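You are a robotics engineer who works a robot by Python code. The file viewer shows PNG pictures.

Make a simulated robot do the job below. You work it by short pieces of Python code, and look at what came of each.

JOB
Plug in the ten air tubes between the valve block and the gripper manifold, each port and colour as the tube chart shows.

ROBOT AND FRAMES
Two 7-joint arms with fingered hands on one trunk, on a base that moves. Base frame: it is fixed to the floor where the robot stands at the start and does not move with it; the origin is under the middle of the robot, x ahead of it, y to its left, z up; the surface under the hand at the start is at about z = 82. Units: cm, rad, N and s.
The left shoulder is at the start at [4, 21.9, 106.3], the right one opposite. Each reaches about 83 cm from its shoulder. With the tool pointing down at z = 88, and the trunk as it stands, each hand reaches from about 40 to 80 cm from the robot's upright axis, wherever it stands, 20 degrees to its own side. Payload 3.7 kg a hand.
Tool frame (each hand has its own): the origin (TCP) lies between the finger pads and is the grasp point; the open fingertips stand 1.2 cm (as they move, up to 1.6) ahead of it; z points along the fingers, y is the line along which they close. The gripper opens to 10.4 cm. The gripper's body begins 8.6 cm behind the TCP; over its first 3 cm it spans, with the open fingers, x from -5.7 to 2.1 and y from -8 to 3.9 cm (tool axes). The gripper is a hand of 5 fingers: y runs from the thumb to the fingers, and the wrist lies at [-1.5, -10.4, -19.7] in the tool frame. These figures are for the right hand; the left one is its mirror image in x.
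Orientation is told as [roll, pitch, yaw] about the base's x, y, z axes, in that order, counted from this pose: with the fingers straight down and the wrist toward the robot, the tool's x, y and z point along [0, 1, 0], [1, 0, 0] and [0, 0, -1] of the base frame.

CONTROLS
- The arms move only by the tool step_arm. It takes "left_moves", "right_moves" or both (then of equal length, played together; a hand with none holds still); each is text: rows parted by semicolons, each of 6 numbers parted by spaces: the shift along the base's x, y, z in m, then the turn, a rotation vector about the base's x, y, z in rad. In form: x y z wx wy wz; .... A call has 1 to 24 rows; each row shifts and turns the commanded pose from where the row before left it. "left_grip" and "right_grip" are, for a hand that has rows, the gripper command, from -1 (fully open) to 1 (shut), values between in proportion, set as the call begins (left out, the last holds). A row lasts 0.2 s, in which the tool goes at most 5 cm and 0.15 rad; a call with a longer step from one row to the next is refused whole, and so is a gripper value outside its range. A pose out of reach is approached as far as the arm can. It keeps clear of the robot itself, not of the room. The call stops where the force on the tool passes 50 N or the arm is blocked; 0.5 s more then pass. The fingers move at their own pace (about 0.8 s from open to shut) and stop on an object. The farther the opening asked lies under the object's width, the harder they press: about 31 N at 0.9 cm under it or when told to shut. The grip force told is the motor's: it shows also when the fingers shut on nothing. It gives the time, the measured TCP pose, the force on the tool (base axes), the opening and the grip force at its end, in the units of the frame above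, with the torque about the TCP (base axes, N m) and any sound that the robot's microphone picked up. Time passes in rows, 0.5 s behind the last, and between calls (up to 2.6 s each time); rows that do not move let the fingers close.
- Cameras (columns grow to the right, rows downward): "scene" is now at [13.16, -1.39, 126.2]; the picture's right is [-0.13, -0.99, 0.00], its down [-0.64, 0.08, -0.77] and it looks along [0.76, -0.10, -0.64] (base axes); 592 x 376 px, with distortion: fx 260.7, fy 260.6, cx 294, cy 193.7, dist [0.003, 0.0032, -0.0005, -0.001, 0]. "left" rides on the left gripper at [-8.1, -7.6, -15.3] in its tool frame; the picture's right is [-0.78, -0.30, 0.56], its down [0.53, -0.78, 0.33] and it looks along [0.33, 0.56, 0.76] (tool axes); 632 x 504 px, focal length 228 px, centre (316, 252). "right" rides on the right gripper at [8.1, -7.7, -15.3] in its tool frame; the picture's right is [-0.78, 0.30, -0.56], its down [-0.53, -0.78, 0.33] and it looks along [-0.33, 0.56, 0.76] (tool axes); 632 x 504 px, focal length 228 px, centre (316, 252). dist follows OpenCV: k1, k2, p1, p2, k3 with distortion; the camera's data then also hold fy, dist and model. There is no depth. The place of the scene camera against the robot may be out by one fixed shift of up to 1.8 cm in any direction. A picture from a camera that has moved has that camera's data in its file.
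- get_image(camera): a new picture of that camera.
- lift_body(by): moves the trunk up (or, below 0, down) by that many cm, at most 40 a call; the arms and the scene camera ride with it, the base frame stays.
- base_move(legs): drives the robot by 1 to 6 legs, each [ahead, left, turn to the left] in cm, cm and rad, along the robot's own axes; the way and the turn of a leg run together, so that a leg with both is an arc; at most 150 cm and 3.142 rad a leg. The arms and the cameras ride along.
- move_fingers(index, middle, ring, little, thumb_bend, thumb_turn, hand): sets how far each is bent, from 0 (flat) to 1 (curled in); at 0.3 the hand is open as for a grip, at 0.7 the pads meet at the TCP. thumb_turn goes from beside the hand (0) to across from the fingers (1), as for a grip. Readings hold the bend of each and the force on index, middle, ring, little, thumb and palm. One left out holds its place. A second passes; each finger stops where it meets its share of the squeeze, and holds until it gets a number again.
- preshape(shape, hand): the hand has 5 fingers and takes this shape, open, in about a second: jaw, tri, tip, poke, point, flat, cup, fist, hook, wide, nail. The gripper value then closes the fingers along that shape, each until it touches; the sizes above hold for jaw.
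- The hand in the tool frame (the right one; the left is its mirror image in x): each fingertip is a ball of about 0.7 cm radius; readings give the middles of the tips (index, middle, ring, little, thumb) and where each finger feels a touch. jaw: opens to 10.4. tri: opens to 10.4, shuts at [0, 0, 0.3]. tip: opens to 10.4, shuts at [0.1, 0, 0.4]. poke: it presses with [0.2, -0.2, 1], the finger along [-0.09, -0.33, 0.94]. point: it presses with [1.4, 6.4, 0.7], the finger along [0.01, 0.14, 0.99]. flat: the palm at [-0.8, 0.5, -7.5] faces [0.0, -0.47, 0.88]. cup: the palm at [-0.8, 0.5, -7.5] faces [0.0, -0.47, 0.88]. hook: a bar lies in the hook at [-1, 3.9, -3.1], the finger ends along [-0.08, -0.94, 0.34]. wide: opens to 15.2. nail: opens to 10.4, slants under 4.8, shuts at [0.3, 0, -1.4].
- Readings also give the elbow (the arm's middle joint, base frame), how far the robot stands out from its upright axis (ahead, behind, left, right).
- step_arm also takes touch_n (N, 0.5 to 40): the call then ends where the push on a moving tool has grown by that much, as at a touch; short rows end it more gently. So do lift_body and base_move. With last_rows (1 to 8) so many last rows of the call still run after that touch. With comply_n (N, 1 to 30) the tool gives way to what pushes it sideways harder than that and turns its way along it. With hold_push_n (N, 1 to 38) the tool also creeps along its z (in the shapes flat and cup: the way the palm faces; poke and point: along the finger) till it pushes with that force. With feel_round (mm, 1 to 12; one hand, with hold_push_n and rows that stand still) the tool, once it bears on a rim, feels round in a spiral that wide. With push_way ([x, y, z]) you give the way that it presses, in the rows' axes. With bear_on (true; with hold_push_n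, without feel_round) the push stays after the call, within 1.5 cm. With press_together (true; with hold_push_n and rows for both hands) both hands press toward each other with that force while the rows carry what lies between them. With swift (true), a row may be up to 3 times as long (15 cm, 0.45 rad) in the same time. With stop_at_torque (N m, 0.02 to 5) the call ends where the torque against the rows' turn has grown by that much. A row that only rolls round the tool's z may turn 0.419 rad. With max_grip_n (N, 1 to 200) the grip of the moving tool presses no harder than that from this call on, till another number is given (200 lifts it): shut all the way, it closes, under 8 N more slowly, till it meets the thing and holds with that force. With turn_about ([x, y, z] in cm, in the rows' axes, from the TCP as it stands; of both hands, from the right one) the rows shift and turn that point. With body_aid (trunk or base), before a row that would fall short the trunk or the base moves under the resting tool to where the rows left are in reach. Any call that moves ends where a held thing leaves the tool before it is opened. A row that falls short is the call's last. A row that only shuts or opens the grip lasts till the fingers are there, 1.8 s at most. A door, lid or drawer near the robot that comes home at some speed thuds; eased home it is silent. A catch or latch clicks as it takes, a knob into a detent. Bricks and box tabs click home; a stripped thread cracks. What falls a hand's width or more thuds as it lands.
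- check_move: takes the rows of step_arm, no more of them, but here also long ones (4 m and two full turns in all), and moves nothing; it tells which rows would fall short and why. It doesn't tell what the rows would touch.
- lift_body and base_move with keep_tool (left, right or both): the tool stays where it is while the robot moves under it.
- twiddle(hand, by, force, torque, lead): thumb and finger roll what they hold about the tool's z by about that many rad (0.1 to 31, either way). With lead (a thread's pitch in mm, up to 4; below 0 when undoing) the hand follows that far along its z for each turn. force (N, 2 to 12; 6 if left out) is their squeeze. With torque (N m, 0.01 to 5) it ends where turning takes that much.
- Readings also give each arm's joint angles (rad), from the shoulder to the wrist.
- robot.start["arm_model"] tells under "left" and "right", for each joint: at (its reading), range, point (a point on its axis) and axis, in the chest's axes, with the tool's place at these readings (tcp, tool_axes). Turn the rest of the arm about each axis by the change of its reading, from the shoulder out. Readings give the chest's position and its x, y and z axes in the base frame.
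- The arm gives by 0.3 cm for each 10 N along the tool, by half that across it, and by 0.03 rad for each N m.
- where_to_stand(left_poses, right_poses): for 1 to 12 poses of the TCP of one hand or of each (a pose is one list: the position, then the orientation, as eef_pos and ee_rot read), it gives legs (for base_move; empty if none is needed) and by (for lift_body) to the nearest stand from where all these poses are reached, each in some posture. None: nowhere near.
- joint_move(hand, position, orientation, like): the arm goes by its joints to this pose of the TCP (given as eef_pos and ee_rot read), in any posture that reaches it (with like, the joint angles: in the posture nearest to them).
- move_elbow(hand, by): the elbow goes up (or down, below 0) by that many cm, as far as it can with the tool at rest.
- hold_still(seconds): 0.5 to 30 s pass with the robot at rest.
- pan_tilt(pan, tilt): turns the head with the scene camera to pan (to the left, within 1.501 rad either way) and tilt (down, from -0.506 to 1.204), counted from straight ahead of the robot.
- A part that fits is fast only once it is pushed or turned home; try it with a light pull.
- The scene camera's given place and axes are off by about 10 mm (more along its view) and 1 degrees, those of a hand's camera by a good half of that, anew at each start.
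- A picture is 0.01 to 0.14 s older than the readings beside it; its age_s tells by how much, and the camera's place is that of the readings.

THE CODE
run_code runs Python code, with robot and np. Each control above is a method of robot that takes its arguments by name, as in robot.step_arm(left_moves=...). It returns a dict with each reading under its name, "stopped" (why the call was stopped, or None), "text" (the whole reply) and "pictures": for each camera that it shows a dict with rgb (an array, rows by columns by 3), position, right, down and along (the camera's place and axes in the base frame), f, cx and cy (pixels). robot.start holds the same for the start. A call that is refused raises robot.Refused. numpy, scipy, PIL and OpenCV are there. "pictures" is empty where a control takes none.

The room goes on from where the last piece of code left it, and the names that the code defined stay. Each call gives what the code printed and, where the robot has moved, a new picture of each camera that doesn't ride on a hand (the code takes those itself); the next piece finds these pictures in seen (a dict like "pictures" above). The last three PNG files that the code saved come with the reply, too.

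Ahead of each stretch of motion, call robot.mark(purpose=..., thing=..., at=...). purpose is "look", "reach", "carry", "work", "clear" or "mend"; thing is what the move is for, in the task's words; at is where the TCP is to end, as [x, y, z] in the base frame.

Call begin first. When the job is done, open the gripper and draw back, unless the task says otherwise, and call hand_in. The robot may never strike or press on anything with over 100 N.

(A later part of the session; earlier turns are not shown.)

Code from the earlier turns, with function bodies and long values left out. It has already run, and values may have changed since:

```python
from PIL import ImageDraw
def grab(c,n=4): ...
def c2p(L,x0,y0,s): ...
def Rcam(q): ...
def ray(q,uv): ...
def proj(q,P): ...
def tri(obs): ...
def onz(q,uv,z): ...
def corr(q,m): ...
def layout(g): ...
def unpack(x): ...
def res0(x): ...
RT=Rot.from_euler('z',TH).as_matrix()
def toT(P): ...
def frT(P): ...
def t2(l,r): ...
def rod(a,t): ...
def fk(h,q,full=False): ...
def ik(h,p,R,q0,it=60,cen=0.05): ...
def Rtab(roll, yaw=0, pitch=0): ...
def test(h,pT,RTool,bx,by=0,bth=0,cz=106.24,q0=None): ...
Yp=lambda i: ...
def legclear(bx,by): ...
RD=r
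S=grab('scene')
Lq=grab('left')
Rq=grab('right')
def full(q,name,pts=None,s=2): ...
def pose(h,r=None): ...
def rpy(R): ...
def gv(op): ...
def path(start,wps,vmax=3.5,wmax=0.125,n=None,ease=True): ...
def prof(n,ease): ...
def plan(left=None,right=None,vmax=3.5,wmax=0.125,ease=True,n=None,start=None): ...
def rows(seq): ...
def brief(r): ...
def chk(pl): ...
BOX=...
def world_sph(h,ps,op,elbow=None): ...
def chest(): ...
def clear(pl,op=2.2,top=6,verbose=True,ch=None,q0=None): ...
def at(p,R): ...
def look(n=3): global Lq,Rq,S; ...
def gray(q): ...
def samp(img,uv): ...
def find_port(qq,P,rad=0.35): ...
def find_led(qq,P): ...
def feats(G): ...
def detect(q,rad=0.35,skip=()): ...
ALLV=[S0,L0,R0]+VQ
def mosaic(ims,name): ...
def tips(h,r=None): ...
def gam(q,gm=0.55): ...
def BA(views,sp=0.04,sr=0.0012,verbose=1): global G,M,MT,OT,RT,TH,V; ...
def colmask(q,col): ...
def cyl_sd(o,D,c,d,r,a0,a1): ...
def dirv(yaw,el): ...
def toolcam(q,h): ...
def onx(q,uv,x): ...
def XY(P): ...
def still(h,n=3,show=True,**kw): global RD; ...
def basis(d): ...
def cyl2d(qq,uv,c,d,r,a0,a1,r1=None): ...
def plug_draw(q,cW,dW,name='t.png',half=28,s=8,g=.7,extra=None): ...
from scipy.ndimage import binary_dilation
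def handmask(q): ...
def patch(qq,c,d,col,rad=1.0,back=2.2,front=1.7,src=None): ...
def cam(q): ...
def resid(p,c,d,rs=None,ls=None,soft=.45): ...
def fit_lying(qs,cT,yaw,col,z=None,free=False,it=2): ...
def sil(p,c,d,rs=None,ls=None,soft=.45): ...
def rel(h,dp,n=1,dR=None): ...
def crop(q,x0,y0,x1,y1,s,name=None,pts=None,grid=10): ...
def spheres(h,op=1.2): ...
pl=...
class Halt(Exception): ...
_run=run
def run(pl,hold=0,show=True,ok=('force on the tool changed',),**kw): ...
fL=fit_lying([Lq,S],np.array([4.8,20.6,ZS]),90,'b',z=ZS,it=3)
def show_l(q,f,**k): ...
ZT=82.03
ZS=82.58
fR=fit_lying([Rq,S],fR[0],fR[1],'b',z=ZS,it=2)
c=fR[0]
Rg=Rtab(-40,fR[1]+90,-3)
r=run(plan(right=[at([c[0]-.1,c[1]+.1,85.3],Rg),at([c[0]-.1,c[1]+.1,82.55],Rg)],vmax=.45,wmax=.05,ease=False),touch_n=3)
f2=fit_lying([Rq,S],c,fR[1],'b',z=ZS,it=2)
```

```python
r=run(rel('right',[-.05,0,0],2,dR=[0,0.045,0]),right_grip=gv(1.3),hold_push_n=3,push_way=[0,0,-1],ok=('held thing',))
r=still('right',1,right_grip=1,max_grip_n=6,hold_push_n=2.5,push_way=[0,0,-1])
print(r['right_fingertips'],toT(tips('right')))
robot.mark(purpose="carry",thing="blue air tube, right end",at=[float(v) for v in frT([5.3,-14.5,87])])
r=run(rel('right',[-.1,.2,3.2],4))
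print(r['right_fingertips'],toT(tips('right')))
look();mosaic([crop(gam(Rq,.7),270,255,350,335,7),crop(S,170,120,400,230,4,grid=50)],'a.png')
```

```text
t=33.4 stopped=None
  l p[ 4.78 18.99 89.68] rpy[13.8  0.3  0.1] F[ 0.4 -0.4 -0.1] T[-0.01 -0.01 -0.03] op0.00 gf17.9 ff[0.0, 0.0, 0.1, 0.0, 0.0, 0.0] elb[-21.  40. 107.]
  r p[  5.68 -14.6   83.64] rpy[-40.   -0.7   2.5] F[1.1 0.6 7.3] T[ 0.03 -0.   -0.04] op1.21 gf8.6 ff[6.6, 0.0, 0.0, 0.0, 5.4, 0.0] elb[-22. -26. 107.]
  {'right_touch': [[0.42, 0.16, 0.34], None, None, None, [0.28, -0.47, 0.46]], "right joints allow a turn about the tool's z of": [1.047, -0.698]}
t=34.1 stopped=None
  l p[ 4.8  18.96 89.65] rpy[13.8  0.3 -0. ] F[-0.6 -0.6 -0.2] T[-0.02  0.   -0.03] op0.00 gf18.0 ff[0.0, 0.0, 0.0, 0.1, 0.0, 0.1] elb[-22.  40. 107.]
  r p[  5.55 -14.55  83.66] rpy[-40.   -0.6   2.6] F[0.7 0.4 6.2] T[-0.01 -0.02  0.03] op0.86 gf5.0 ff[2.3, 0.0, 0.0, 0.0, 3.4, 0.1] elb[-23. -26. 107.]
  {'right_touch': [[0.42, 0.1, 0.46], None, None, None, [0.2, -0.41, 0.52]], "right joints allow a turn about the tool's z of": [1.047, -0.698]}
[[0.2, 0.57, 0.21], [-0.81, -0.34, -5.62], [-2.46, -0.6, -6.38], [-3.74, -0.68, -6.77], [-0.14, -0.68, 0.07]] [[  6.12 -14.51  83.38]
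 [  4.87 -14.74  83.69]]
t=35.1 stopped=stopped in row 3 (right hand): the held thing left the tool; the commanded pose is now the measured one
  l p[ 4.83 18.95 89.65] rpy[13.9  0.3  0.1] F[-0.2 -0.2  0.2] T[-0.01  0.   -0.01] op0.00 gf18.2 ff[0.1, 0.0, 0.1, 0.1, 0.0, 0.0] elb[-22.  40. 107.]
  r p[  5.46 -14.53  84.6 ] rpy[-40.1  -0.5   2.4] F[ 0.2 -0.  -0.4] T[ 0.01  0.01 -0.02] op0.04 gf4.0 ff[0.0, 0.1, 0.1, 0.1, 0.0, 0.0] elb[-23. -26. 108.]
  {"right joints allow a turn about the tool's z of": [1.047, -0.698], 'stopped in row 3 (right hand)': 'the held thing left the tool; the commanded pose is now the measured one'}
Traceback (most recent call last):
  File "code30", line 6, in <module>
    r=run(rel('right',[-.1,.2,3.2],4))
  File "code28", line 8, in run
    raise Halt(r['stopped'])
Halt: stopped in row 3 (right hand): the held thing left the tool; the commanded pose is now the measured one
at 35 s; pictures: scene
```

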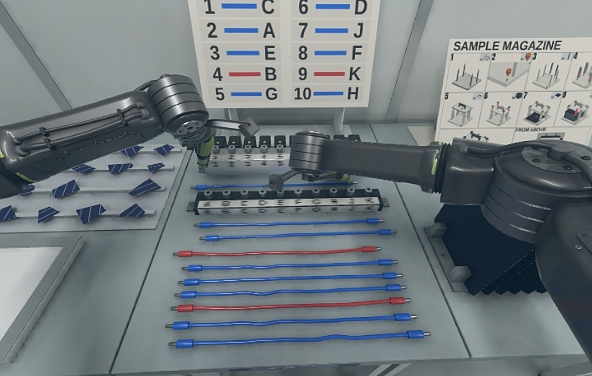

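```python
robot.mark(purpose="mend",thing="blue air tube, left sleeve",at=[float(v) for v in frT([4.9,21,83.1])])
r=robot.preshape(shape='nail',hand='left');RD=r;print(r['left_fingertips'],r['left_bend'])
r=still('left',1,left_grip=gv(2.1),max_grip_n=6)
print(r['left_fingertips'],r['left_bend'])
look()
def gridview(q,h,x0,y0,w=150,hh=150,s=6):
    tc=toolcam(q,h);im=crop(gam(q,.55),x0,y0,x0+w,y0+hh,s);d=ImageDraw.Draw(im)
    def XY(P): uv=proj(tc,np.array(P,float));return [((u-x0+.5)*s,(v-y0+.5)*s) for u,v in uv]
    for y in range(-5,6): d.line(XY([(0,y,-7),(0,y,1)]),fill=(255,255,0));d.text(XY([(0,y,1.2)])[0],'y%d'%y,fill=(255,0,0))
    for z in range(-7,2): d.line(XY([(0,-5,z),(0,5,z)]),fill=(0,255,255));d.text(XY([(0,-5.1,z)])[0],'z%d'%z,fill=(255,0,0))
    return im
mosaic([gridview(Lq,'left',215,215,130,170,5),crop(gam(Lq,.55),215,215,345,385,5),crop(gam(Rq,.7),270,245,350,335,5)],'a.png')
```

```text
[[0.01, 5.41, 0.35], [0.81, -0.4, -4.93], [2.53, -0.75, -5.62], [3.66, -0.81, -6.3], [-0.02, -5.28, 0.33]] [0.34, 0.94, 0.96, 0.97, 0.34, 0.98]
t=39.0 stopped=None
  l p[ 4.93 18.77 89.73] rpy[13.9  0.3 -0. ] F[-0.2 -0.1 -0.2] T[-0.01 -0.01  0.02] op2.03 gf0.0 ff[0.1, 0.1, 0.0, 0.0, 0.1, 0.0] elb[-21.  40. 107.]
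  r p[  5.46 -14.51  84.59] rpy[-40.1  -0.5   2.4] F[-0.1 -0.2  0. ] T[-0.01  0.02 -0.05] op0.04 gf6.3 ff[0.0, 0.0, 0.0, 0.1, 0.0, 0.0] elb[-23. -26. 108.]
  {'left_mean force': [0.04, 0.08, 0.08], 'right_mean force': [0.16, 0.16, 0.01], "left joints allow a turn about the tool's z of": [2.269, -2.094]}
[[-0.36, 1.84, -1.28], [0.89, -0.44, -4.62], [2.49, -0.65, -5.58], [3.73, -0.87, -6.08], [-0.16, -1.78, -1.45]] [0.72, 0.93, 0.95, 0.96, 0.5, 1.0]
at 39 s; pictures: scene, a.png
```

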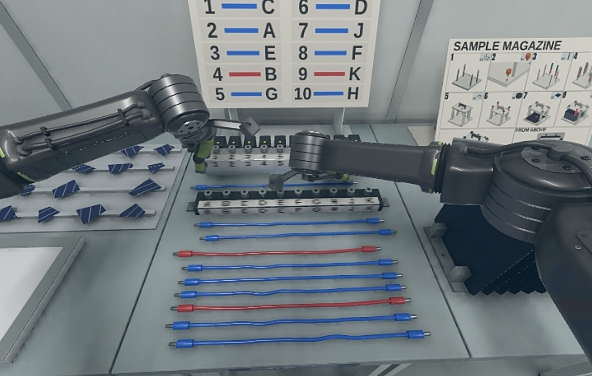

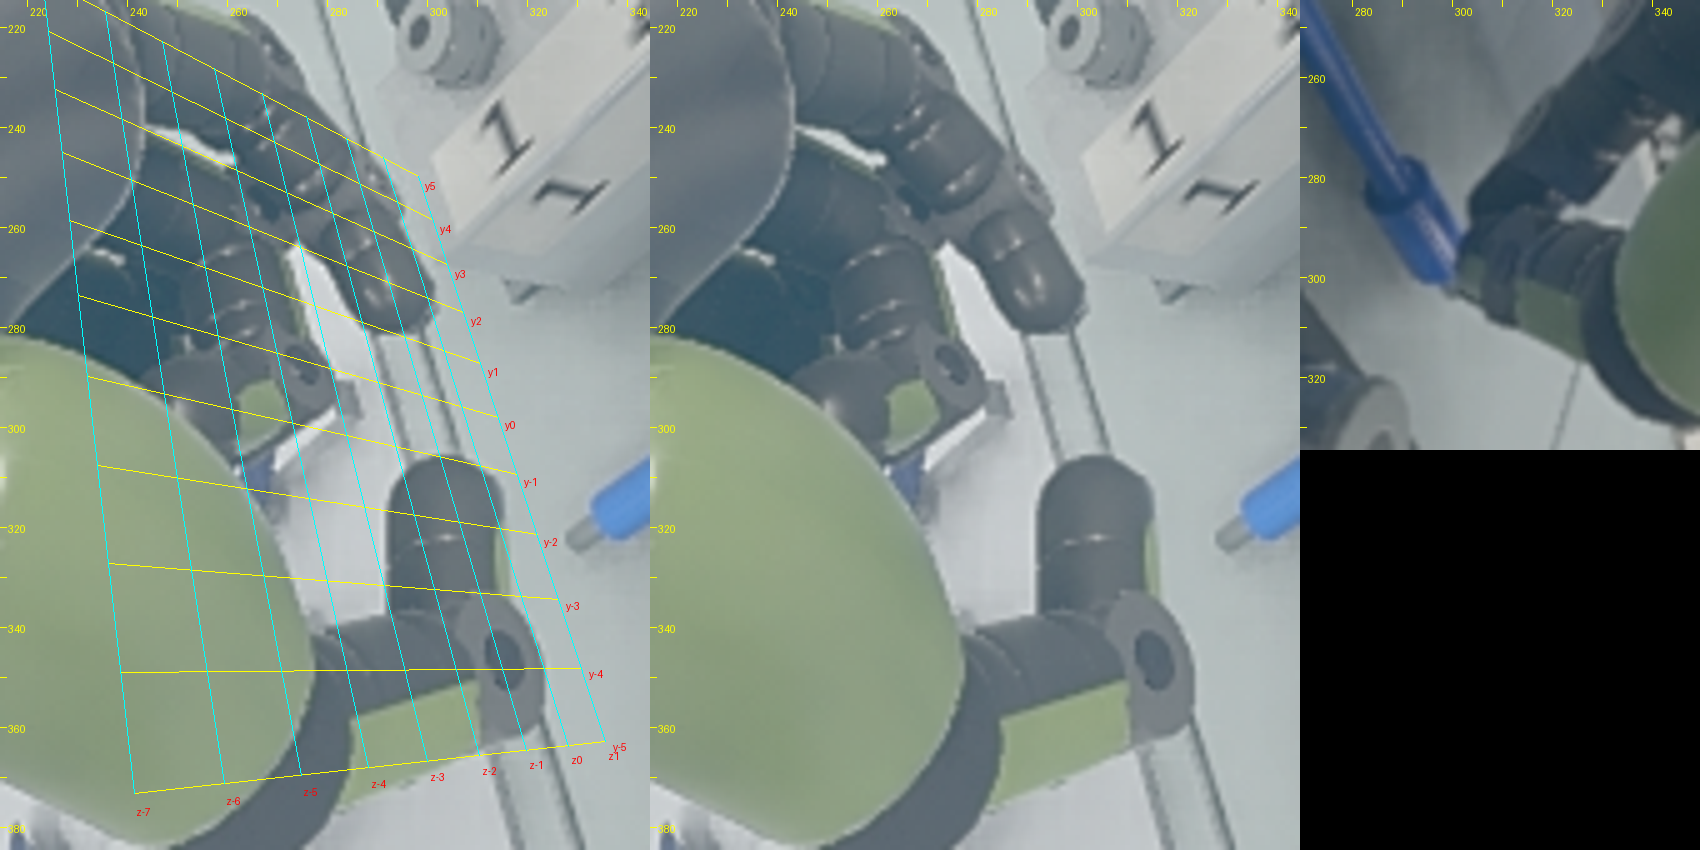

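```python
print(RD['right_fingertips'])
robot.mark(purpose="mend",thing="blue air tube, right sleeve",at=[float(v) for v in frT([5.3,-14.8,83.1])])
r=robot.preshape(shape='tip',hand='left');RD=r
r=still(['left','right'],1,left_grip=gv(2.0),right_grip=gv(2.0),max_grip_n=5)
print(r['left_fingertips'],r['right_fingertips'])
look();fR=fit_lying([Rq,S],np.array([5.6,-14.8,ZS]),-88,'b',z=ZS,it=3);print(fR)
show_l(Rq,fR,half=35,s=6,extra=proj(cam(Rq),tips('right'))).save('a.png')
```

```text
[[0.19, 0.33, 0.37], [-0.88, -0.21, -6.0], [-2.54, -0.45, -6.63], [-3.7, -0.58, -7.09], [0.03, -0.59, 0.34]]
t=41.8 stopped=None
  l p[ 4.93 18.78 89.73] rpy[13.9  0.3  0.1] F[ 0.7  0.1 -0.5] T[0.02 0.01 0.03] op2.08 gf0.0 ff[0.1, 0.0, 0.0, 0.0, 0.0, 0.0] elb[-21.  40. 107.]
  r p[  5.46 -14.52  84.59] rpy[-40.1  -0.5   2.4] F[ 0.3 -0.   0.1] T[-0.02 -0.01  0.01] op2.02 gf0.0 ff[0.0, 0.1, 0.0, 0.0, 0.0, 0.0] elb[-23. -26. 108.]
  {'left_mean force': [0.02, 0.17, 0.15], 'right_mean force': [-0.13, -0.14, 0.08], "left joints allow a turn about the tool's z of": [2.269, -2.094], "right joints allow a turn about the tool's z of": [1.047, -0.698]}
[[-0.08, 1.55, 0.36], [0.89, -0.44, -4.62], [2.49, -0.65, -5.58], [3.62, -0.77, -6.17], [0.04, -1.68, 0.32]] [[-0.03, 1.72, 0.39], [-0.81, -0.3, -4.69], [-2.52, -0.71, -5.56], [-3.61, -0.78, -6.17], [0.06, -1.83, 0.32]]
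(array([  5.21, -14.41,  82.58]), -86.96582617324141, array([0.55, 2.4 ]), 0.10835600329966227)
at 42 s; pictures: scene, a.png
```

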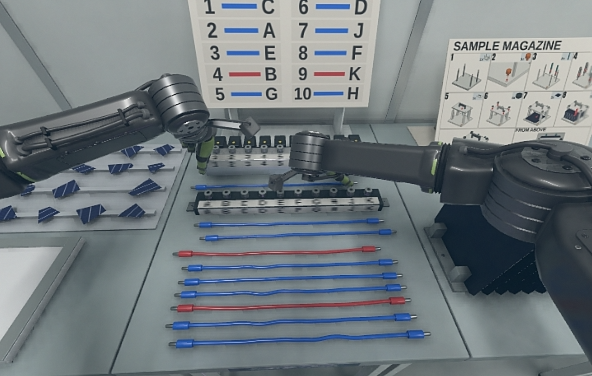

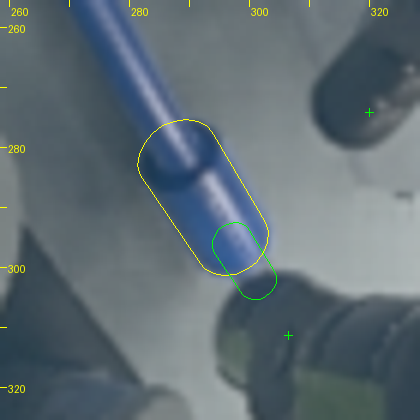

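```python
def handmask(q):
    if 'hm2' not in q:
        a=q['rgb'].astype(np.float32);s_=a.sum(2);col=np.maximum(colmask(q,'b'),colmask(q,'r'))
        m=((s_<235)|((a[...,1]-a[...,2]>12)&(a[...,1]>a[...,0])))&(col<.12)
        hi=(s_>300)&(((a[...,2]-a[...,1])>13)|((a[...,0]-a[...,1])>13))&(col<.9)
        q['hm2']=binary_dilation(m,iterations=1)|hi
    return q['hm2']
fR=fit_lying([Rq,S],fR[0],fR[1],'b',z=ZS,it=2);c=fR[0];print(fR)
Rg=Rtab(-40,fR[1]+90,0)
r=run(plan(right=[at([c[0],c[1]+.1,83.6],Rg),at([c[0],c[1]+.1,82.45],Rg)],vmax=.25,wmax=.05,ease=False),touch_n=3)
print(r['right_fingertips'],toT(tips('right')))
look();f2=fit_lying([Rq,S],c,fR[1],'b',z=ZS,it=2);print(f2)
show_l(Rq,f2,half=35,s=7,extra=proj(cam(Rq),tips('right'))).save('a.png')
```

```text
(array([  5.23, -14.49,  82.58]), -86.92961587527758, array([0.55, 2.4 ]), 0.06040604498878519)
t=44.1 stopped=stopped in row 9 (right hand): the force on the tool changed by as much as was asked; the commanded pose now lies on the row's line, as far along as the tool got
  l p[ 4.93 18.76 89.72] rpy[13.9  0.3 -0. ] F[-0.3 -0.6 -0.4] T[0.02 0.01 0.03] op2.17 gf0.1 ff[0.0, 0.0, 0.0, 0.1, 0.0, 0.0] elb[-21.  40. 107.]
  r p[  5.41 -14.17  83.14] rpy[-40.2   0.1   2.8] F[ 0.1 -0.2  1.2] T[-0.   -0.01 -0.01] op2.03 gf0.1 ff[0.6, 0.1, 0.0, 0.0, 1.3, 0.1] elb[-22. -26. 108.]
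  {'right_touch': [[0.36, 1.92, 1.21], None, None, None, [0.29, -2.11, 1.21]], "right joints allow a turn about the tool's z of": [1.047, -0.698], 'stopped in row 9 (right hand)': "the force on the tool changed by as much as was asked; the commanded pose now lies on the row's line, as far along as the tool got"}
[[-0.03, 1.72, 0.39], [-0.81, -0.3, -4.69], [-2.52, -0.71, -5.56], [-3.61, -0.78, -6.17], [-0.17, -1.75, 0.32]] [[  7.14 -14.36  82.86]
 [  3.68 -14.59  83.01]]
(array([  5.47, -14.72,  82.58]), -86.38722801835186, array([0.55, 2.4 ]), 0.07112936714878472)
at 44 s; pictures: scene, a.png
```

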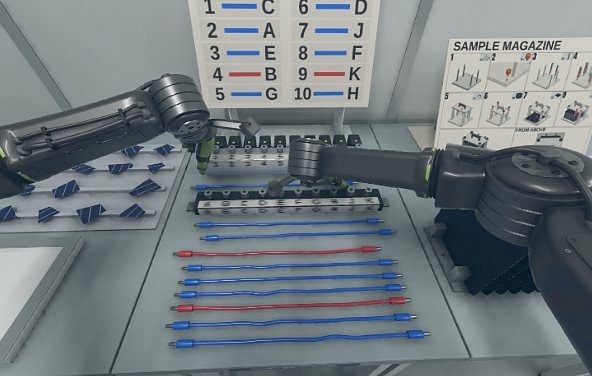

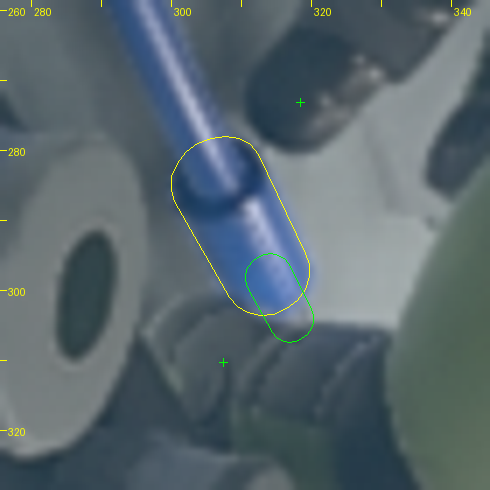

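```python
r=run(rel('right',[-.05,0,0],1),right_grip=1,max_grip_n=5,hold_push_n=2.5,push_way=[0,0,-1],hold=0) if False else still('right',1,right_grip=1,max_grip_n=5,hold_push_n=2.5,push_way=[0,0,-1])
print(r['right_fingertips'],toT(tips('right')))
def gap(h,r=None):
    t=np.array((r or RD)[h+'_fingertips']);return t[0,1]-t[4,1]
if gap('right')>1.9:
    robot.mark(purpose="carry",thing="blue air tube, right end",at=[float(v) for v in frT([5.3,-14.5,87])])
    r=run(rel('right',[-.1,.2,3.2],4))
    print(r['right_fingertips'],toT(tips('right')))
look();mosaic([crop(gam(Rq,.7),270,255,350,335,6),crop(S,170,120,400,230,4,grid=50)],'a.png')
```

```text
t=45.0 stopped=None
  l p[ 4.91 18.8  89.74] rpy[13.8  0.3  0.1] F[-0.4  0.2  0.3] T[-0.03 -0.01 -0.02] op2.17 gf0.0 ff[0.0, 0.0, 0.0, 0.0, 0.1, 0.1] elb[-21.  40. 107.]
  r p[  5.23 -14.02  83.32] rpy[-40.2  -0.2   2.9] F[1.  0.1 2.9] T[-0.02 -0.04 -0.03] op0.24 gf5.0 ff[3.9, 0.0, 0.0, 0.0, 1.5, 0.0] elb[-22. -26. 108.]
  {'right_touch': [[0.25, 1.18, 1.04], None, None, None, [0.04, -0.44, 0.51]], "right joints allow a turn about the tool's z of": [1.047, -0.698]}
[[-0.01, 1.36, 0.38], [-0.81, -0.3, -4.69], [-2.52, -0.71, -5.56], [-3.61, -0.78, -6.17], [-0.07, -1.1, 0.48]] [[  6.6  -14.21  83.04]
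 [  4.15 -14.44  83.  ]]
t=46.3 stopped=None
  l p[ 4.93 18.78 89.74] rpy[13.9  0.3  0.1] F[ 0.  0. -1.] T[-0.01 -0.03  0.01] op2.17 gf0.1 ff[0.0, 0.0, 0.0, 0.1, 0.1, 0.1] elb[-21.  40. 107.]
  r p[  5.15 -13.92  86.25] rpy[-40.1   0.1   2.9] F[-0.6 -0.2  0.3] T[-0.02  0.    0.  ] op0.29 gf3.1 ff[0.1, 0.1, 0.0, 0.1, 0.0, 0.0] elb[-22. -26. 109.]
  {"right joints allow a turn about the tool's z of": [1.222, -0.524]}
[[0.13, 0.73, 0.42], [-0.81, -0.45, -5.38], [-2.56, -0.57, -6.15], [-3.66, -0.67, -6.72], [0.12, -0.57, 0.21]] [[  5.89 -14.06  85.84]
 [  4.58 -14.    86.01]]
at 46 s; pictures: scene, a.png
```

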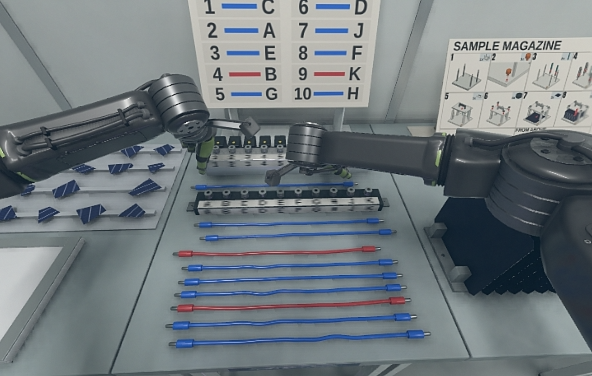

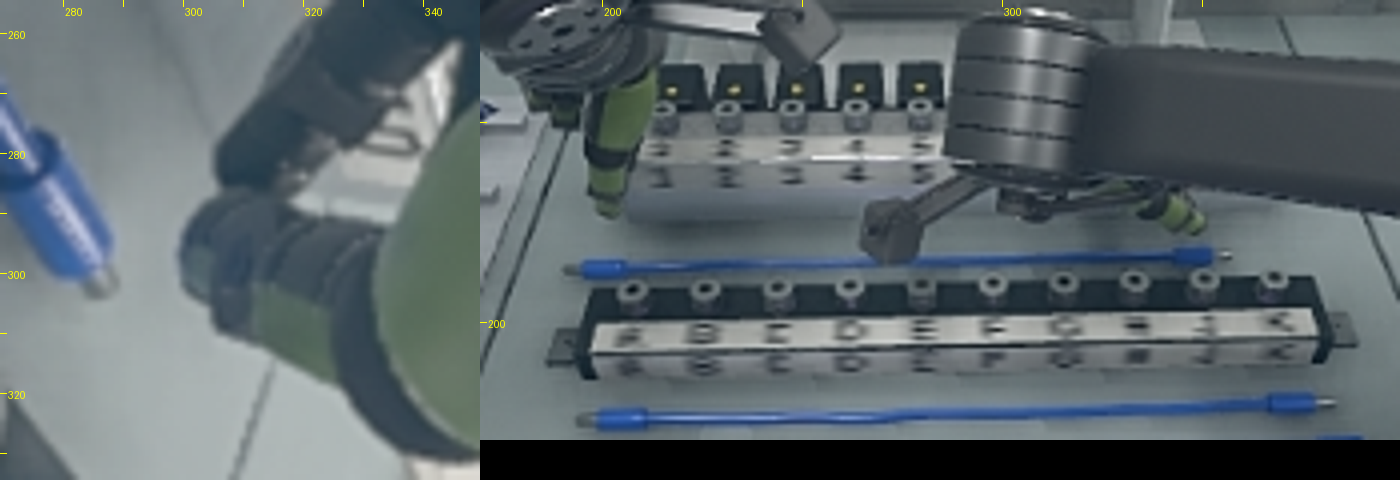

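```python
robot.mark(purpose="mend",thing="blue air tube, right sleeve",at=[float(v) for v in frT([5.3,-14.4,83.1])])
for q in (S,Rq): detect(q)
fR=fit_lying([Rq,S],np.array([5.3,-14.5,ZS]),-87,'b',z=ZS,it=3);c=fR[0];print(fR)
Rg=Rtab(-40,fR[1]+90,0)
r=run(plan(right=[at([c[0],c[1]+.05,84.2],Rg)],vmax=.6,wmax=.05),right_grip=gv(1.8),show=False)
r=run(plan(right=[at([c[0],c[1]+.05,83.4],Rg),at([c[0],c[1]+.05,82.45],Rg)],vmax=.25,wmax=.05,ease=False),touch_n=2)
print(r['right_fingertips'],toT(tips('right')))
look();f2=fit_lying([Rq,S],c,fR[1],'b',z=ZS,it=2);print(f2)
im1=show_l(Rq,f2,half=35,s=6,extra=proj(cam(Rq),tips('right')))
r=still('right',4,right_grip=1,max_grip_n=7,hold_push_n=1.5,push_way=[0,0,-1])
print(r['right_fingertips'],toT(tips('right')),gap('right'))
look();mosaic([im1,crop(gam(Rq,.7),275,255,345,325,6)],'a.png')
```

```text
(array([  5.15, -14.77,  82.58]), -89.29979542509152, array([0.55, 2.4 ]), 0.05662535449313321)
t=49.9 stopped=stopped in row 7 (right hand): the force on the tool changed by as much as was asked; the commanded pose now lies on the row's line, as far along as the tool got
  l p[ 4.93 18.77 89.73] rpy[13.9  0.3  0.1] F[ 0.6 -0.3  0.4] T[0.03 0.04 0.01] op2.17 gf0.1 ff[0.0, 0.0, 0.1, 0.0, 0.1, 0.0] elb[-21.  40. 107.]
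  r p[  5.19 -14.35  83.08] rpy[-39.9  -0.1   0.5] F[0.1 0.1 1.2] T[-0.02  0.01 -0.03] op1.72 gf0.2 ff[0.5, 0.0, 0.0, 0.0, 0.5, 0.0] elb[-22. -26. 108.]
  {'right_touch': [[0.25, 1.71, 1.31], None, None, None, [0.32, -2.03, 1.19]], "right joints allow a turn about the tool's z of": [1.047, -0.698], 'stopped in row 7 (right hand)': "the force on the tool changed by as much as was asked; the commanded pose now lies on the row's line, as far along as the tool got"}
[[0.09, 1.64, 0.38], [-0.78, -0.41, -4.69], [-2.56, -0.68, -5.5], [-3.66, -0.82, -6.15], [0.08, -1.72, 0.3]] [[  6.83 -14.51  82.73]
 [  3.47 -14.5   82.8 ]]
(array([  5.05, -14.69,  82.58]), -88.87142935296417, array([0.55, 2.4 ]), 0.07710942722716937)
t=51.8 stopped=None
  l p[ 4.92 18.77 89.74] rpy[13.9  0.3  0.1] F[-0.5  0.1 -0.3] T[-0.   -0.02  0.01] op2.17 gf0.2 ff[0.1, 0.0, 0.0, 0.0, 0.0, 0.0] elb[-21.  40. 107.]
  r p[  5.19 -14.37  83.13] rpy[-39.9  -0.2   0.5] F[ 1.  -0.7  2.1] T[-0.02 -0.06 -0.02] op0.69 gf2.6 ff[4.7, 0.1, 0.0, 0.1, 3.6, 0.1] elb[-22. -26. 108.]
  {'left_mean force': [-0.11, -0.17, -0.12], 'right_mean force': [0.18, 0.26, 1.95], 'right_touch': [[0.24, 0.74, 0.72], None, None, None, [0.06, -0.63, 0.38]], "right joints allow a turn about the tool's z of": [1.047, -0.698]}
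[[0.17, 1.17, 0.38], [-0.82, -0.29, -5.31], [-2.53, -0.52, -6.09], [-3.69, -0.71, -6.69], [-0.05, -1.06, 0.36]] [[  6.36 -14.48  82.73]
 [  4.13 -14.65  82.88]] 2.23
at 52 s; pictures: scene, a.png
```

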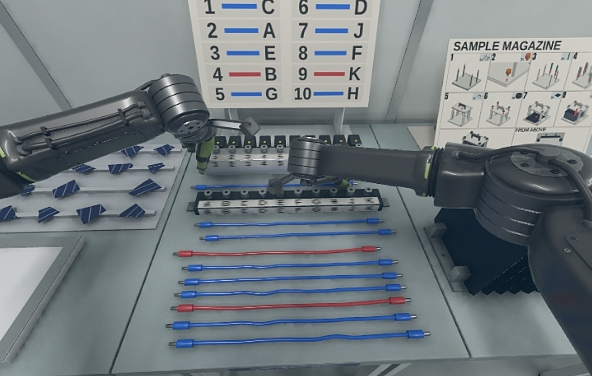

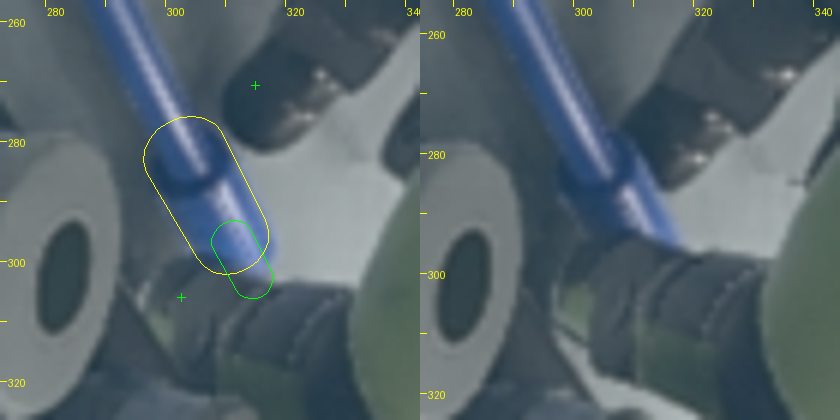

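```python
def steps(h,ds):
    p,R=pose(h);out=[(p,R)]
    for d in ds: p=p+np.array(d,float);out.append((p,R))
    return {h:out}
robot.mark(purpose="carry",thing="blue air tube, right end",at=[float(v) for v in frT([5.2,-14.3,87])])
r=run(steps('right',[[0,0,.12],[0,0,.25],[0,0,.6],[0,.1,1],[0,.1,1],[0,.1,.8]]))
print(r['right_fingertips'],gap('right'))
look();mosaic([crop(gam(Rq,.7),275,255,345,325,6),crop(S,170,120,400,230,4,grid=50)],'a.png')
```

```text
t=53.4 stopped=None
  l p[ 4.93 18.79 89.74] rpy[13.9  0.3  0.1] F[-0.2  0.2 -0.5] T[ 0.01 -0.02 -0.03] op2.17 gf0.0 ff[0.0, 0.0, 0.0, 0.1, 0.0, 0.0] elb[-21.  40. 107.]
  r p[  5.11 -14.16  87.01] rpy[-39.8  -0.1   0.6] F[ 0.1 -0.6 -0.1] T[ 0.01 -0.02 -0.01] op0.51 gf2.7 ff[2.8, 0.1, 0.1, 0.1, 2.6, 0.0] elb[-22. -26. 110.]
  {'right_touch': [[0.15, 0.53, 0.46], None, None, None, [0.06, -0.57, 0.47]], "right joints allow a turn about the tool's z of": [1.047, -0.698]}
[[0.04, 1.04, 0.53], [-0.76, -0.28, -5.36], [-2.45, -0.48, -6.1], [-3.55, -0.62, -6.69], [-0.03, -1.18, 0.27]] 2.2199999999999998
at 54 s; pictures: scene, a.png
```

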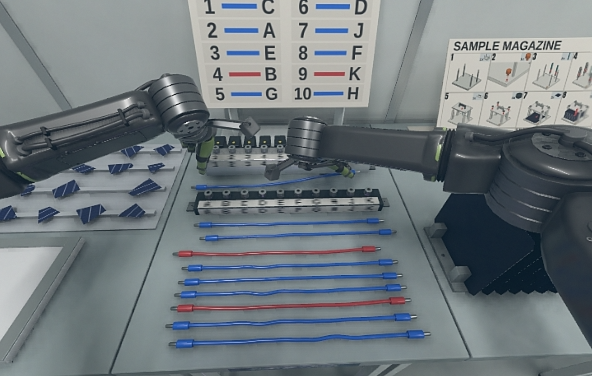

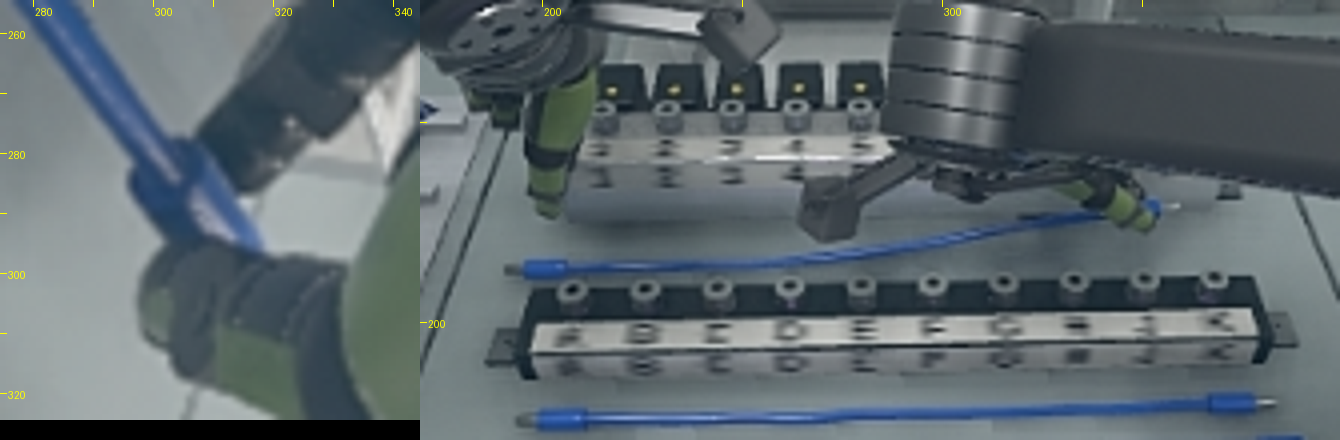

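```python
GR0=Rq
robot.mark(purpose="reach",thing="blue air tube, left sleeve",at=[float(v) for v in frT([4.95,21,83.1])])
pl=plan(right=[at([5.1,-13.9,88.2],Rtab(-24)),at([5.0,-13.2,88.8],Rtab(-12))],left=[at([4.95,19.6,89.0],Rtab(18)),at([4.95,20.8,86.0],Rtab(40))],wmax=.09)
clear(pl,op=1.6);print(chk(pl))
r=run(pl,left_grip=gv(1.65),max_grip_n=7)
print(gap('right'),gap('left'))
look();fL=fit_lying([Lq,S],np.array([4.9,20.8,ZS]),90,'b',z=ZS,it=3);print(fL)
mosaic([crop(gam(Rq,.7),275,255,345,325,5),show_l(Lq,fL,half=35,s=5),crop(S,170,100,400,230,3,grid=50)],'a.png')
```

```text
rows 7 [((0.5, 'cam/cam', 3), 'LR'), ((1.3, 'ipip', 7), ('l', 'valve')), ((1.6, 'tip2', 7), ('l', 'mports')), ((1.7, 'idip', 0), ('r', 'valve')), ((1.8, 'ttip', 7), ('l', 'man')), ((2.0, 'tip2', 0), ('r', 'mports'))] LR (0.5, 'cam/cam', 3) {'left': array([0.  , 0.36]), 'right': array([0.  , 0.45])}
(7, 'every row is in reach')
t=54.9 stopped=stopped in row 5 (right hand): the held thing left the tool; the commanded pose is now the measured one
  l p[ 4.85 19.97 88.59] rpy[23.9  0.2 -0. ] F[-0.  -0.2 -0.8] T[-0.01  0.01  0.02] op1.78 gf7.3 ff[0.0, 0.0, 0.0, 0.1, 0.0, 0.0] elb[-20.  39. 107.]
  r p[  5.03 -13.94  88.08] rpy[-29.1   0.1   0.3] F[-0.4  0.4  0.4] T[-0.01  0.03  0.03] op0.00 gf4.9 ff[0.0, 0.0, 0.1, 0.0, 0.1, 0.0] elb[-23. -29. 110.]
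  {"left joints allow a turn about the tool's z of": [2.269, -2.094], "right joints allow a turn about the tool's z of": [1.222, -0.524], 'stopped in row 5 (right hand)': 'the held thing left the tool; the commanded pose is now the measured one'}
Traceback (most recent call last):
  File "code37", line 6, in <module>
    r=run(pl,left_grip=gv(1.65),max_grip_n=7)
  File "code28", line 8, in run
    raise Halt(r['stopped'])
Halt: stopped in row 5 (right hand): the held thing left the tool; the commanded pose is now the measured one
at 55 s; pictures: scene
```

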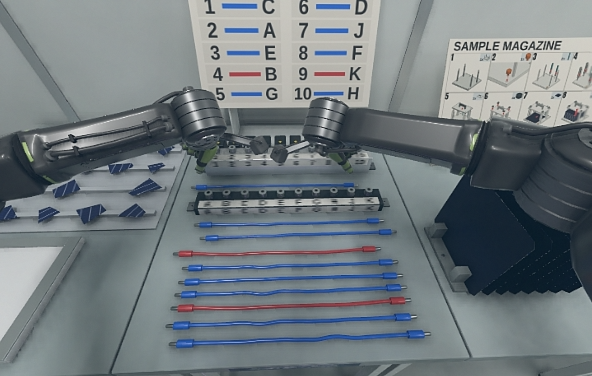

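```python
robot.mark(purpose="mend",thing="blue air tube, left sleeve",at=[float(v) for v in frT([4.95,21,83.1])])
pl=plan(right=[at([5.0,-14.3,88.6],Rtab(-12))],wmax=.11)
pl2=plan(left=[at([4.9,20.2,88.2],Rtab(26)),at([4.95,20.8,85.6],Rtab(40))],wmax=.11,n=len(pl['right'])+1)
pl['right']+=[pl['right'][-1]]*2;pl.update(pl2)
clear(pl,op=1.6)
r=run(pl,right_grip=gv(1.8))
print(gap('right'),gap('left'))
look();fL=fit_lying([Lq,S],np.array([4.9,20.8,ZS]),90,'b',z=ZS,it=3);print(fL)
fR=fit_lying([Rq,S],np.array([5,-14.7,ZS]),-90,'b',z=ZS,it=3);print(fR)
mosaic([show_l(Lq,fL,half=35,s=5),show_l(Rq,fR,half=35,s=5),crop(S,170,100,400,230,3,grid=50)],'a.png')
```

```text
rows 6 [((0.7, 'cam/cam', 1), 'LR'), ((1.0, 'ipip', 6), ('l', 'valve')), ((1.4, 'tip2', 6), ('l', 'mports')), ((1.6, 'ttip', 6), ('l', 'man')), ((2.3, 'idip', 0), ('r', 'valve')), ((2.6, 'ttip', 0), ('r', 'mports'))] LR (0.7, 'cam/cam', 1) {'left': array([0.  , 0.36]), 'right': array([0.  , 0.57])}
t=56.5 stopped=None
  l p[ 4.95 20.37 85.89] rpy[40.  -0.1  0.1] F[ 0.5 -0.6 -0.5] T[-0.02  0.02 -0.05] op1.58 gf0.0 ff[0.0, 0.0, 0.1, 0.0, 0.1, 0.1] elb[-19.  35. 106.]
  r p[  5.12 -14.32  88.97] rpy[-12.4  -0.2   0.2] F[-0.8 -0.4  0.6] T[-0.01 -0.01 -0.01] op1.67 gf0.1 ff[0.1, 0.0, 0.1, 0.0, 0.1, 0.0] elb[-25. -34. 110.]
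  {"left joints allow a turn about the tool's z of": [2.269, -1.571], "right joints allow a turn about the tool's z of": [1.571, -0.524]}
3.36 3.19
(array([ 4.84, 21.42, 82.59]), 90.24073864933443, array([0.55, 2.4 ]), 0.051381764098121264)
(array([  4.68, -14.86,  82.58]), -91.40094630902152, array([0.55, 2.4 ]), 0.051316615183704575)
at 56 s; pictures: scene, a.png
```

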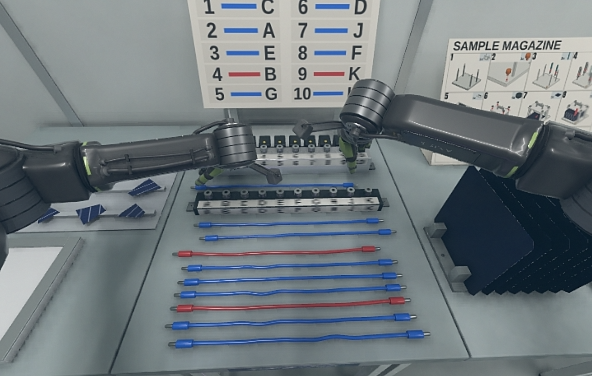

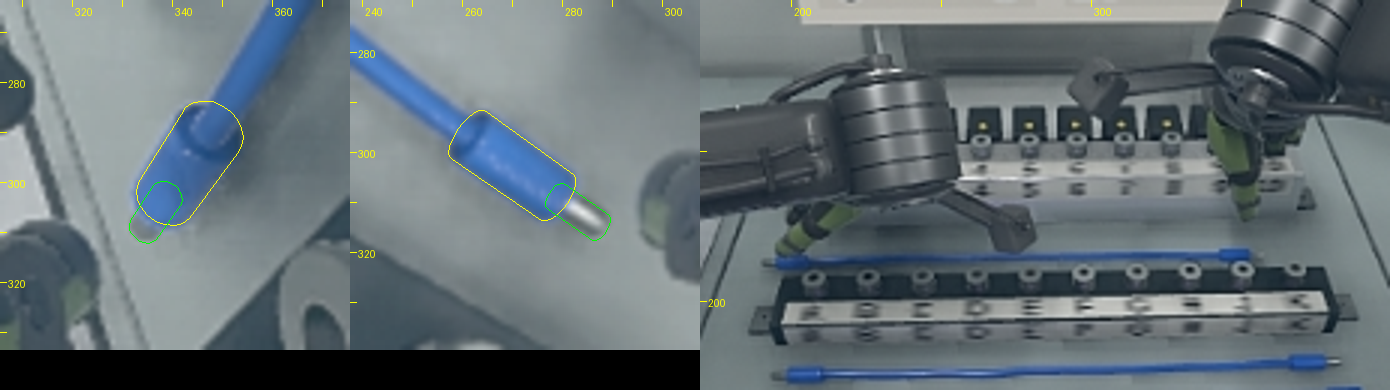

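```python
c=fL[0].copy();c[1]=21.25
Rg=Rtab(40,fL[1]-90,0)
r=run(plan(left=[at([c[0]+.1,c[1]-.05,84.0],Rg),at([c[0]+.1,c[1]-.05,82.45],Rg)],vmax=.35,wmax=.05,ease=False),touch_n=2)
print(r['left_fingertips'],toT(tips('left')))
r=still('left',4,left_grip=1,max_grip_n=6,hold_push_n=2,push_way=[0,0,-1]);print(gap('left'))
seq=[grab('left',3)]
def tline(h,r): return 't%.1f gap %.2f gf %.1f ff %s touch %s'%(r['time_s'],gap(h,r),r[h+'_grip_force'],[r[h+'_finger forces'][i] for i in (0,4)],[t for t in r.get(h+'_touch',[]) if t])
if 2.0<gap('left')<2.35:
    r=run(steps('left',[[0,0,.12],[0,0,.3],[0,0,.5]]),show=False);print(tline('left',r));seq.append(grab('left',3))
    for i in range(4):
        r=robot.hold_still(seconds=1.0);RD=r;print(tline('left',r),r['stopped']);seq.append(grab('left',3))
        if gap('left')<1.8: break
mosaic([crop(gam(q,.7),295,272,330,312,8) for q in seq],'a.png')
```

```text
t=59.2 stopped=stopped in row 10 (left hand): the force on the tool changed by as much as was asked; the commanded pose now lies on the row's line, as far along as the tool got
  l p[ 4.97 21.09 83.05] rpy[40.  -0.1  0.2] F[ 0.1 -0.   1.3] T[ 0.04  0.04 -0.02] op1.66 gf0.0 ff[0.8, 0.0, 0.1, 0.0, 1.4, 0.0] elb[-19.  35. 105.]
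  r p[  5.13 -14.36  88.95] rpy[-12.4  -0.2   0.2] F[0.1 1.3 0.4] T[0.03 0.02 0.01] op1.67 gf0.1 ff[0.0, 0.0, 0.0, 0.1, 0.1, 0.1] elb[-24. -34. 110.]
  {'left_touch': [[-0.34, 1.78, 1.19], None, None, None, [-0.26, -3.44, -1.77]], "left joints allow a turn about the tool's z of": [2.094, -1.745], 'stopped in row 10 (left hand)': "the force on the tool changed by as much as was asked; the commanded pose now lies on the row's line, as far along as the tool got"}
[[-0.04, 1.53, 0.47], [0.93, -0.43, -4.78], [2.45, -0.74, -5.46], [3.64, -0.79, -6.26], [0.03, -1.66, 0.26]] [[ 6.49 21.36 82.67]
 [ 3.3  21.27 82.87]]
t=60.5 stopped=None
  l p[ 4.82 21.07 83.19] rpy[40.  -0.2  0.1] F[ 1.5 -0.3  3.2] T[ 0.05 -0.07 -0.03] op0.50 gf5.8 ff[8.0, 0.0, 0.1, 0.1, 5.0, 0.0] elb[-19.  35. 105.]
  r p[  5.12 -14.36  88.97] rpy[-12.4  -0.2   0.2] F[-0.6  1.6 -0.7] T[0.   0.03 0.01] op1.67 gf0.1 ff[0.0, 0.0, 0.0, 0.0, 0.0, 0.0] elb[-24. -34. 110.]
  {'left_mean force': [0.63, 0.31, 2.63], 'left_touch': [[-0.22, 0.7, 0.78], None, None, None, [-0.16, -0.68, 0.44]], 'right_mean force': [0.27, 0.25, 0.13], "left joints allow a turn about the tool's z of": [2.094, -1.745]}
2.14
t=62.1 stopped=stopped in row 3 (left hand): the held thing left the tool; the commanded pose is now the measured one
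  l p[ 4.88 21.1  84.16] rpy[40.  -0.1  0.1] F[ 0.3 -0.7 -0.3] T[-0.01 -0.02  0.01] op0.00 gf3.9 ff[0.1, 0.1, 0.1, 0.0, 0.0, 0.0] elb[-19.  35. 105.]
  r p[  5.13 -14.36  88.97] rpy[-12.4  -0.2   0.2] F[-0.5  0.3 -0.5] T[-0.   -0.03 -0.01] op1.67 gf0.0 ff[0.0, 0.0, 0.1, 0.1, 0.1, 0.0] elb[-24. -34. 110.]
  {"left joints allow a turn about the tool's z of": [2.094, -1.745], 'stopped in row 3 (left hand)': 'the held thing left the tool; the commanded pose is now the measured one'}
Traceback (most recent call last):
  File "code39", line 10, in <module>
    r=run(steps('left',[[0,0,.12],[0,0,.3],[0,0,.5]]),show=False);print(tline('left',r));seq.append(grab('left',3))
  File "code28", line 8, in run
    raise Halt(r['stopped'])
Halt: stopped in row 3 (left hand): the held thing left the tool; the commanded pose is now the measured one
at 62 s; pictures: scene
```

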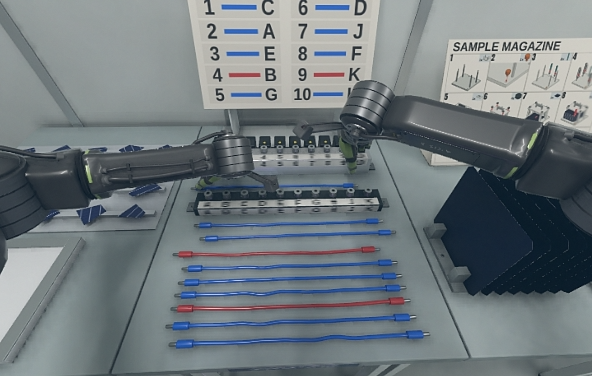

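```python
robot.mark(purpose="work",thing="blue air tube: slide its left end out from between the blocks",at=[float(v) for v in frT([4.9,26,83.2])])
r=still('left',1,show=False,left_grip=gv(1.65))
look();fL=fit_lying([Lq,S],np.array([4.8,21.2,ZS]),90,'b',z=ZS,it=3);print(fL)
c=fL[0].copy();Rg=Rtab(40,fL[1]-90,0)
r=run(plan(left=[at([max(c[0],4.95),c[1]-.2,83.4],Rg),at([max(c[0],4.95),c[1]-.2,82.45],Rg)],vmax=.3,wmax=.05,ease=False),touch_n=2)
r=still('left',2,left_grip=1,max_grip_n=5,hold_push_n=1.5,push_way=[0,0,-1]);print(gap('left'))
if gap('left')>1.9:
    r=run(steps('left',[[0,.5,.08],[0,1.3,.05],[0,1.5,0],[0,1.2,0],[0,.4,0]]),ok=('held thing',));print(tline('left',r))
look();mosaic([crop(gam(Lq,.7),275,255,345,335,5),crop(S,150,130,400,230,3,grid=50)],'a.png')
```

```text
(array([ 4.57, 21.12, 82.58]), 91.52757209850084, array([0.55, 2.4 ]), 0.06030888226687058)
t=65.2 stopped=stopped in row 6 (left hand): the force on the tool changed by as much as was asked; the commanded pose now lies on the row's line, as far along as the tool got
  l p[ 4.99 20.73 83.18] rpy[39.9 -0.1  1.5] F[ 0.8 -0.2  1.2] T[0.04 0.   0.02] op1.79 gf0.1 ff[0.8, 0.0, 0.1, 0.1, 0.8, 0.1] elb[-19.  35. 105.]
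  r p[  5.13 -14.37  88.96] rpy[-12.4  -0.2   0.2] F[0.2 0.4 0.8] T[ 0.01 -0.04 -0.01] op1.67 gf0.0 ff[0.1, 0.0, 0.0, 0.1, 0.1, 0.0] elb[-24. -34. 110.]
  {'left_touch': [[-0.31, 1.59, 1.19], None, None, None, [-0.23, -3.51, -1.81]], "left joints allow a turn about the tool's z of": [2.094, -1.571], 'stopped in row 6 (left hand)': "the force on the tool changed by as much as was asked; the commanded pose now lies on the row's line, as far along as the tool got"}
t=66.1 stopped=None
  l p[ 5.01 20.73 83.22] rpy[39.9 -0.1  1.5] F[0.5 0.5 1.8] T[-0.   -0.03 -0.02] op0.80 gf3.6 ff[4.4, 0.1, 0.1, 0.0, 3.2, 0.1] elb[-19.  35. 105.]
  r p[  5.13 -14.37  88.96] rpy[-12.4  -0.2   0.2] F[-0.8  0.1 -0.6] T[-0.   -0.02  0.03] op1.67 gf0.1 ff[0.1, 0.1, 0.0, 0.0, 0.0, 0.1] elb[-24. -34. 110.]
  {'left_mean force': [0.53, -0.31, 1.8], 'left_touch': [[-0.11, 0.87, 0.74], None, None, None, [-0.06, -0.52, 0.31]], 'right_mean force': [-0.17, -0.09, 0.27], "left joints allow a turn about the tool's z of": [2.094, -1.745]}
2.1500000000000004
t=67.5 stopped=None
  l p[ 4.81 25.44 83.03] rpy[39.9 -0.1  1.5] F[0.5 0.  0.8] T[ 0.01 -0.01  0.04] op0.53 gf2.9 ff[3.5, 0.0, 0.0, 0.0, 3.5, 0.0] elb[-20.  38. 105.]
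  r p[  5.13 -14.35  88.97] rpy[-12.4  -0.2   0.2] F[ 0.3 -0.5  0.2] T[-0.05 -0.   -0.03] op1.67 gf0.1 ff[0.1, 0.0, 0.1, 0.1, 0.0, 0.1] elb[-25. -34. 109.]
  {'left_touch': [[-0.19, 0.61, 0.54], None, None, None, [-0.07, -0.45, 0.35]], "left joints allow a turn about the tool's z of": [2.269, -1.745]}
t67.5 gap 2.15 gf 2.9 ff [3.5, 3.5] touch [[-0.19, 0.61, 0.54], [-0.07, -0.45, 0.35]]
at 68 s; pictures: scene, a.png
```

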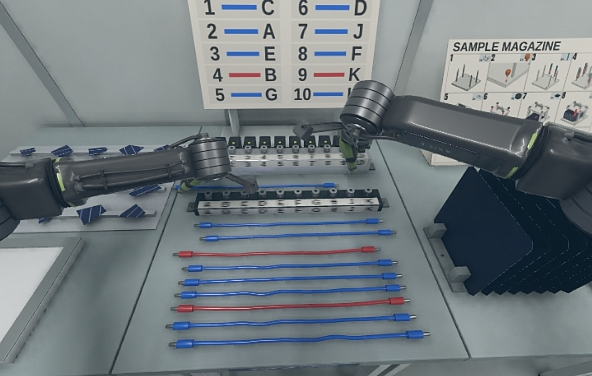

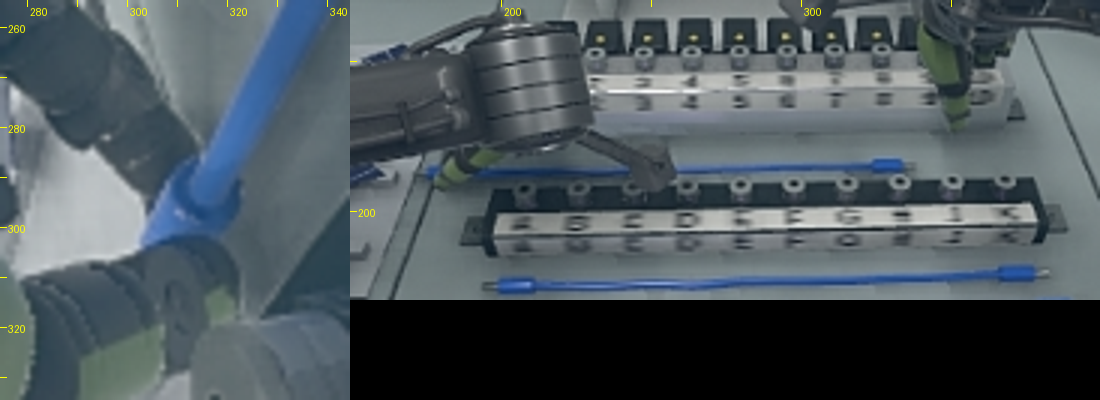

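```python
robot.mark(purpose="look",thing="blue air tube: check the hold of the pinch",at=[float(v) for v in frT([4.8,25.5,83.7])])
seq=[grab('left',3)];print(tline('left',RD))
r=run(steps('left',[[0,0,.25],[0,0,.4]]),show=False,ok=('held',));print(tline('left',r));seq.append(grab('left',3))
for i in range(5):
    if gap('left')<1.8: break
    r=robot.hold_still(seconds=1.0);RD=r;print(tline('left',r),r['stopped']);seq.append(grab('left',3))
mosaic([crop(gam(q,.7),297,275,330,312,7) for q in seq],'a.png')
```

```text
t67.5 gap 2.15 gf 2.9 ff [3.5, 3.5] touch [[-0.19, 0.61, 0.54], [-0.07, -0.45, 0.35]]
t68.4 gap 2.02 gf 3.2 ff [2.2, 2.2] touch [[-0.26, 0.53, 0.58], [-0.17, -0.43, 0.51]]
t69.4 gap 2.02 gf 2.8 ff [2.2, 2.2] touch [[-0.2, 0.46, 0.61], [-0.2, -0.41, 0.56]] None
t70.4 gap 2.02 gf 2.6 ff [2.2, 2.3] touch [[-0.18, 0.49, 0.59], [-0.28, -0.35, 0.55]] None
t71.4 gap 2.02 gf 2.8 ff [2.2, 2.2] touch [[-0.13, 0.53, 0.67], [-0.25, -0.39, 0.46]] None
t72.4 gap 2.02 gf 3.0 ff [2.1, 2.2] touch [[-0.22, 0.5, 0.64], [-0.2, -0.39, 0.48]] None
t73.4 gap 2.02 gf 2.7 ff [2.2, 2.1] touch [[-0.16, 0.54, 0.63], [-0.16, -0.41, 0.52]] None
at 73 s; pictures: scene, a.png
```

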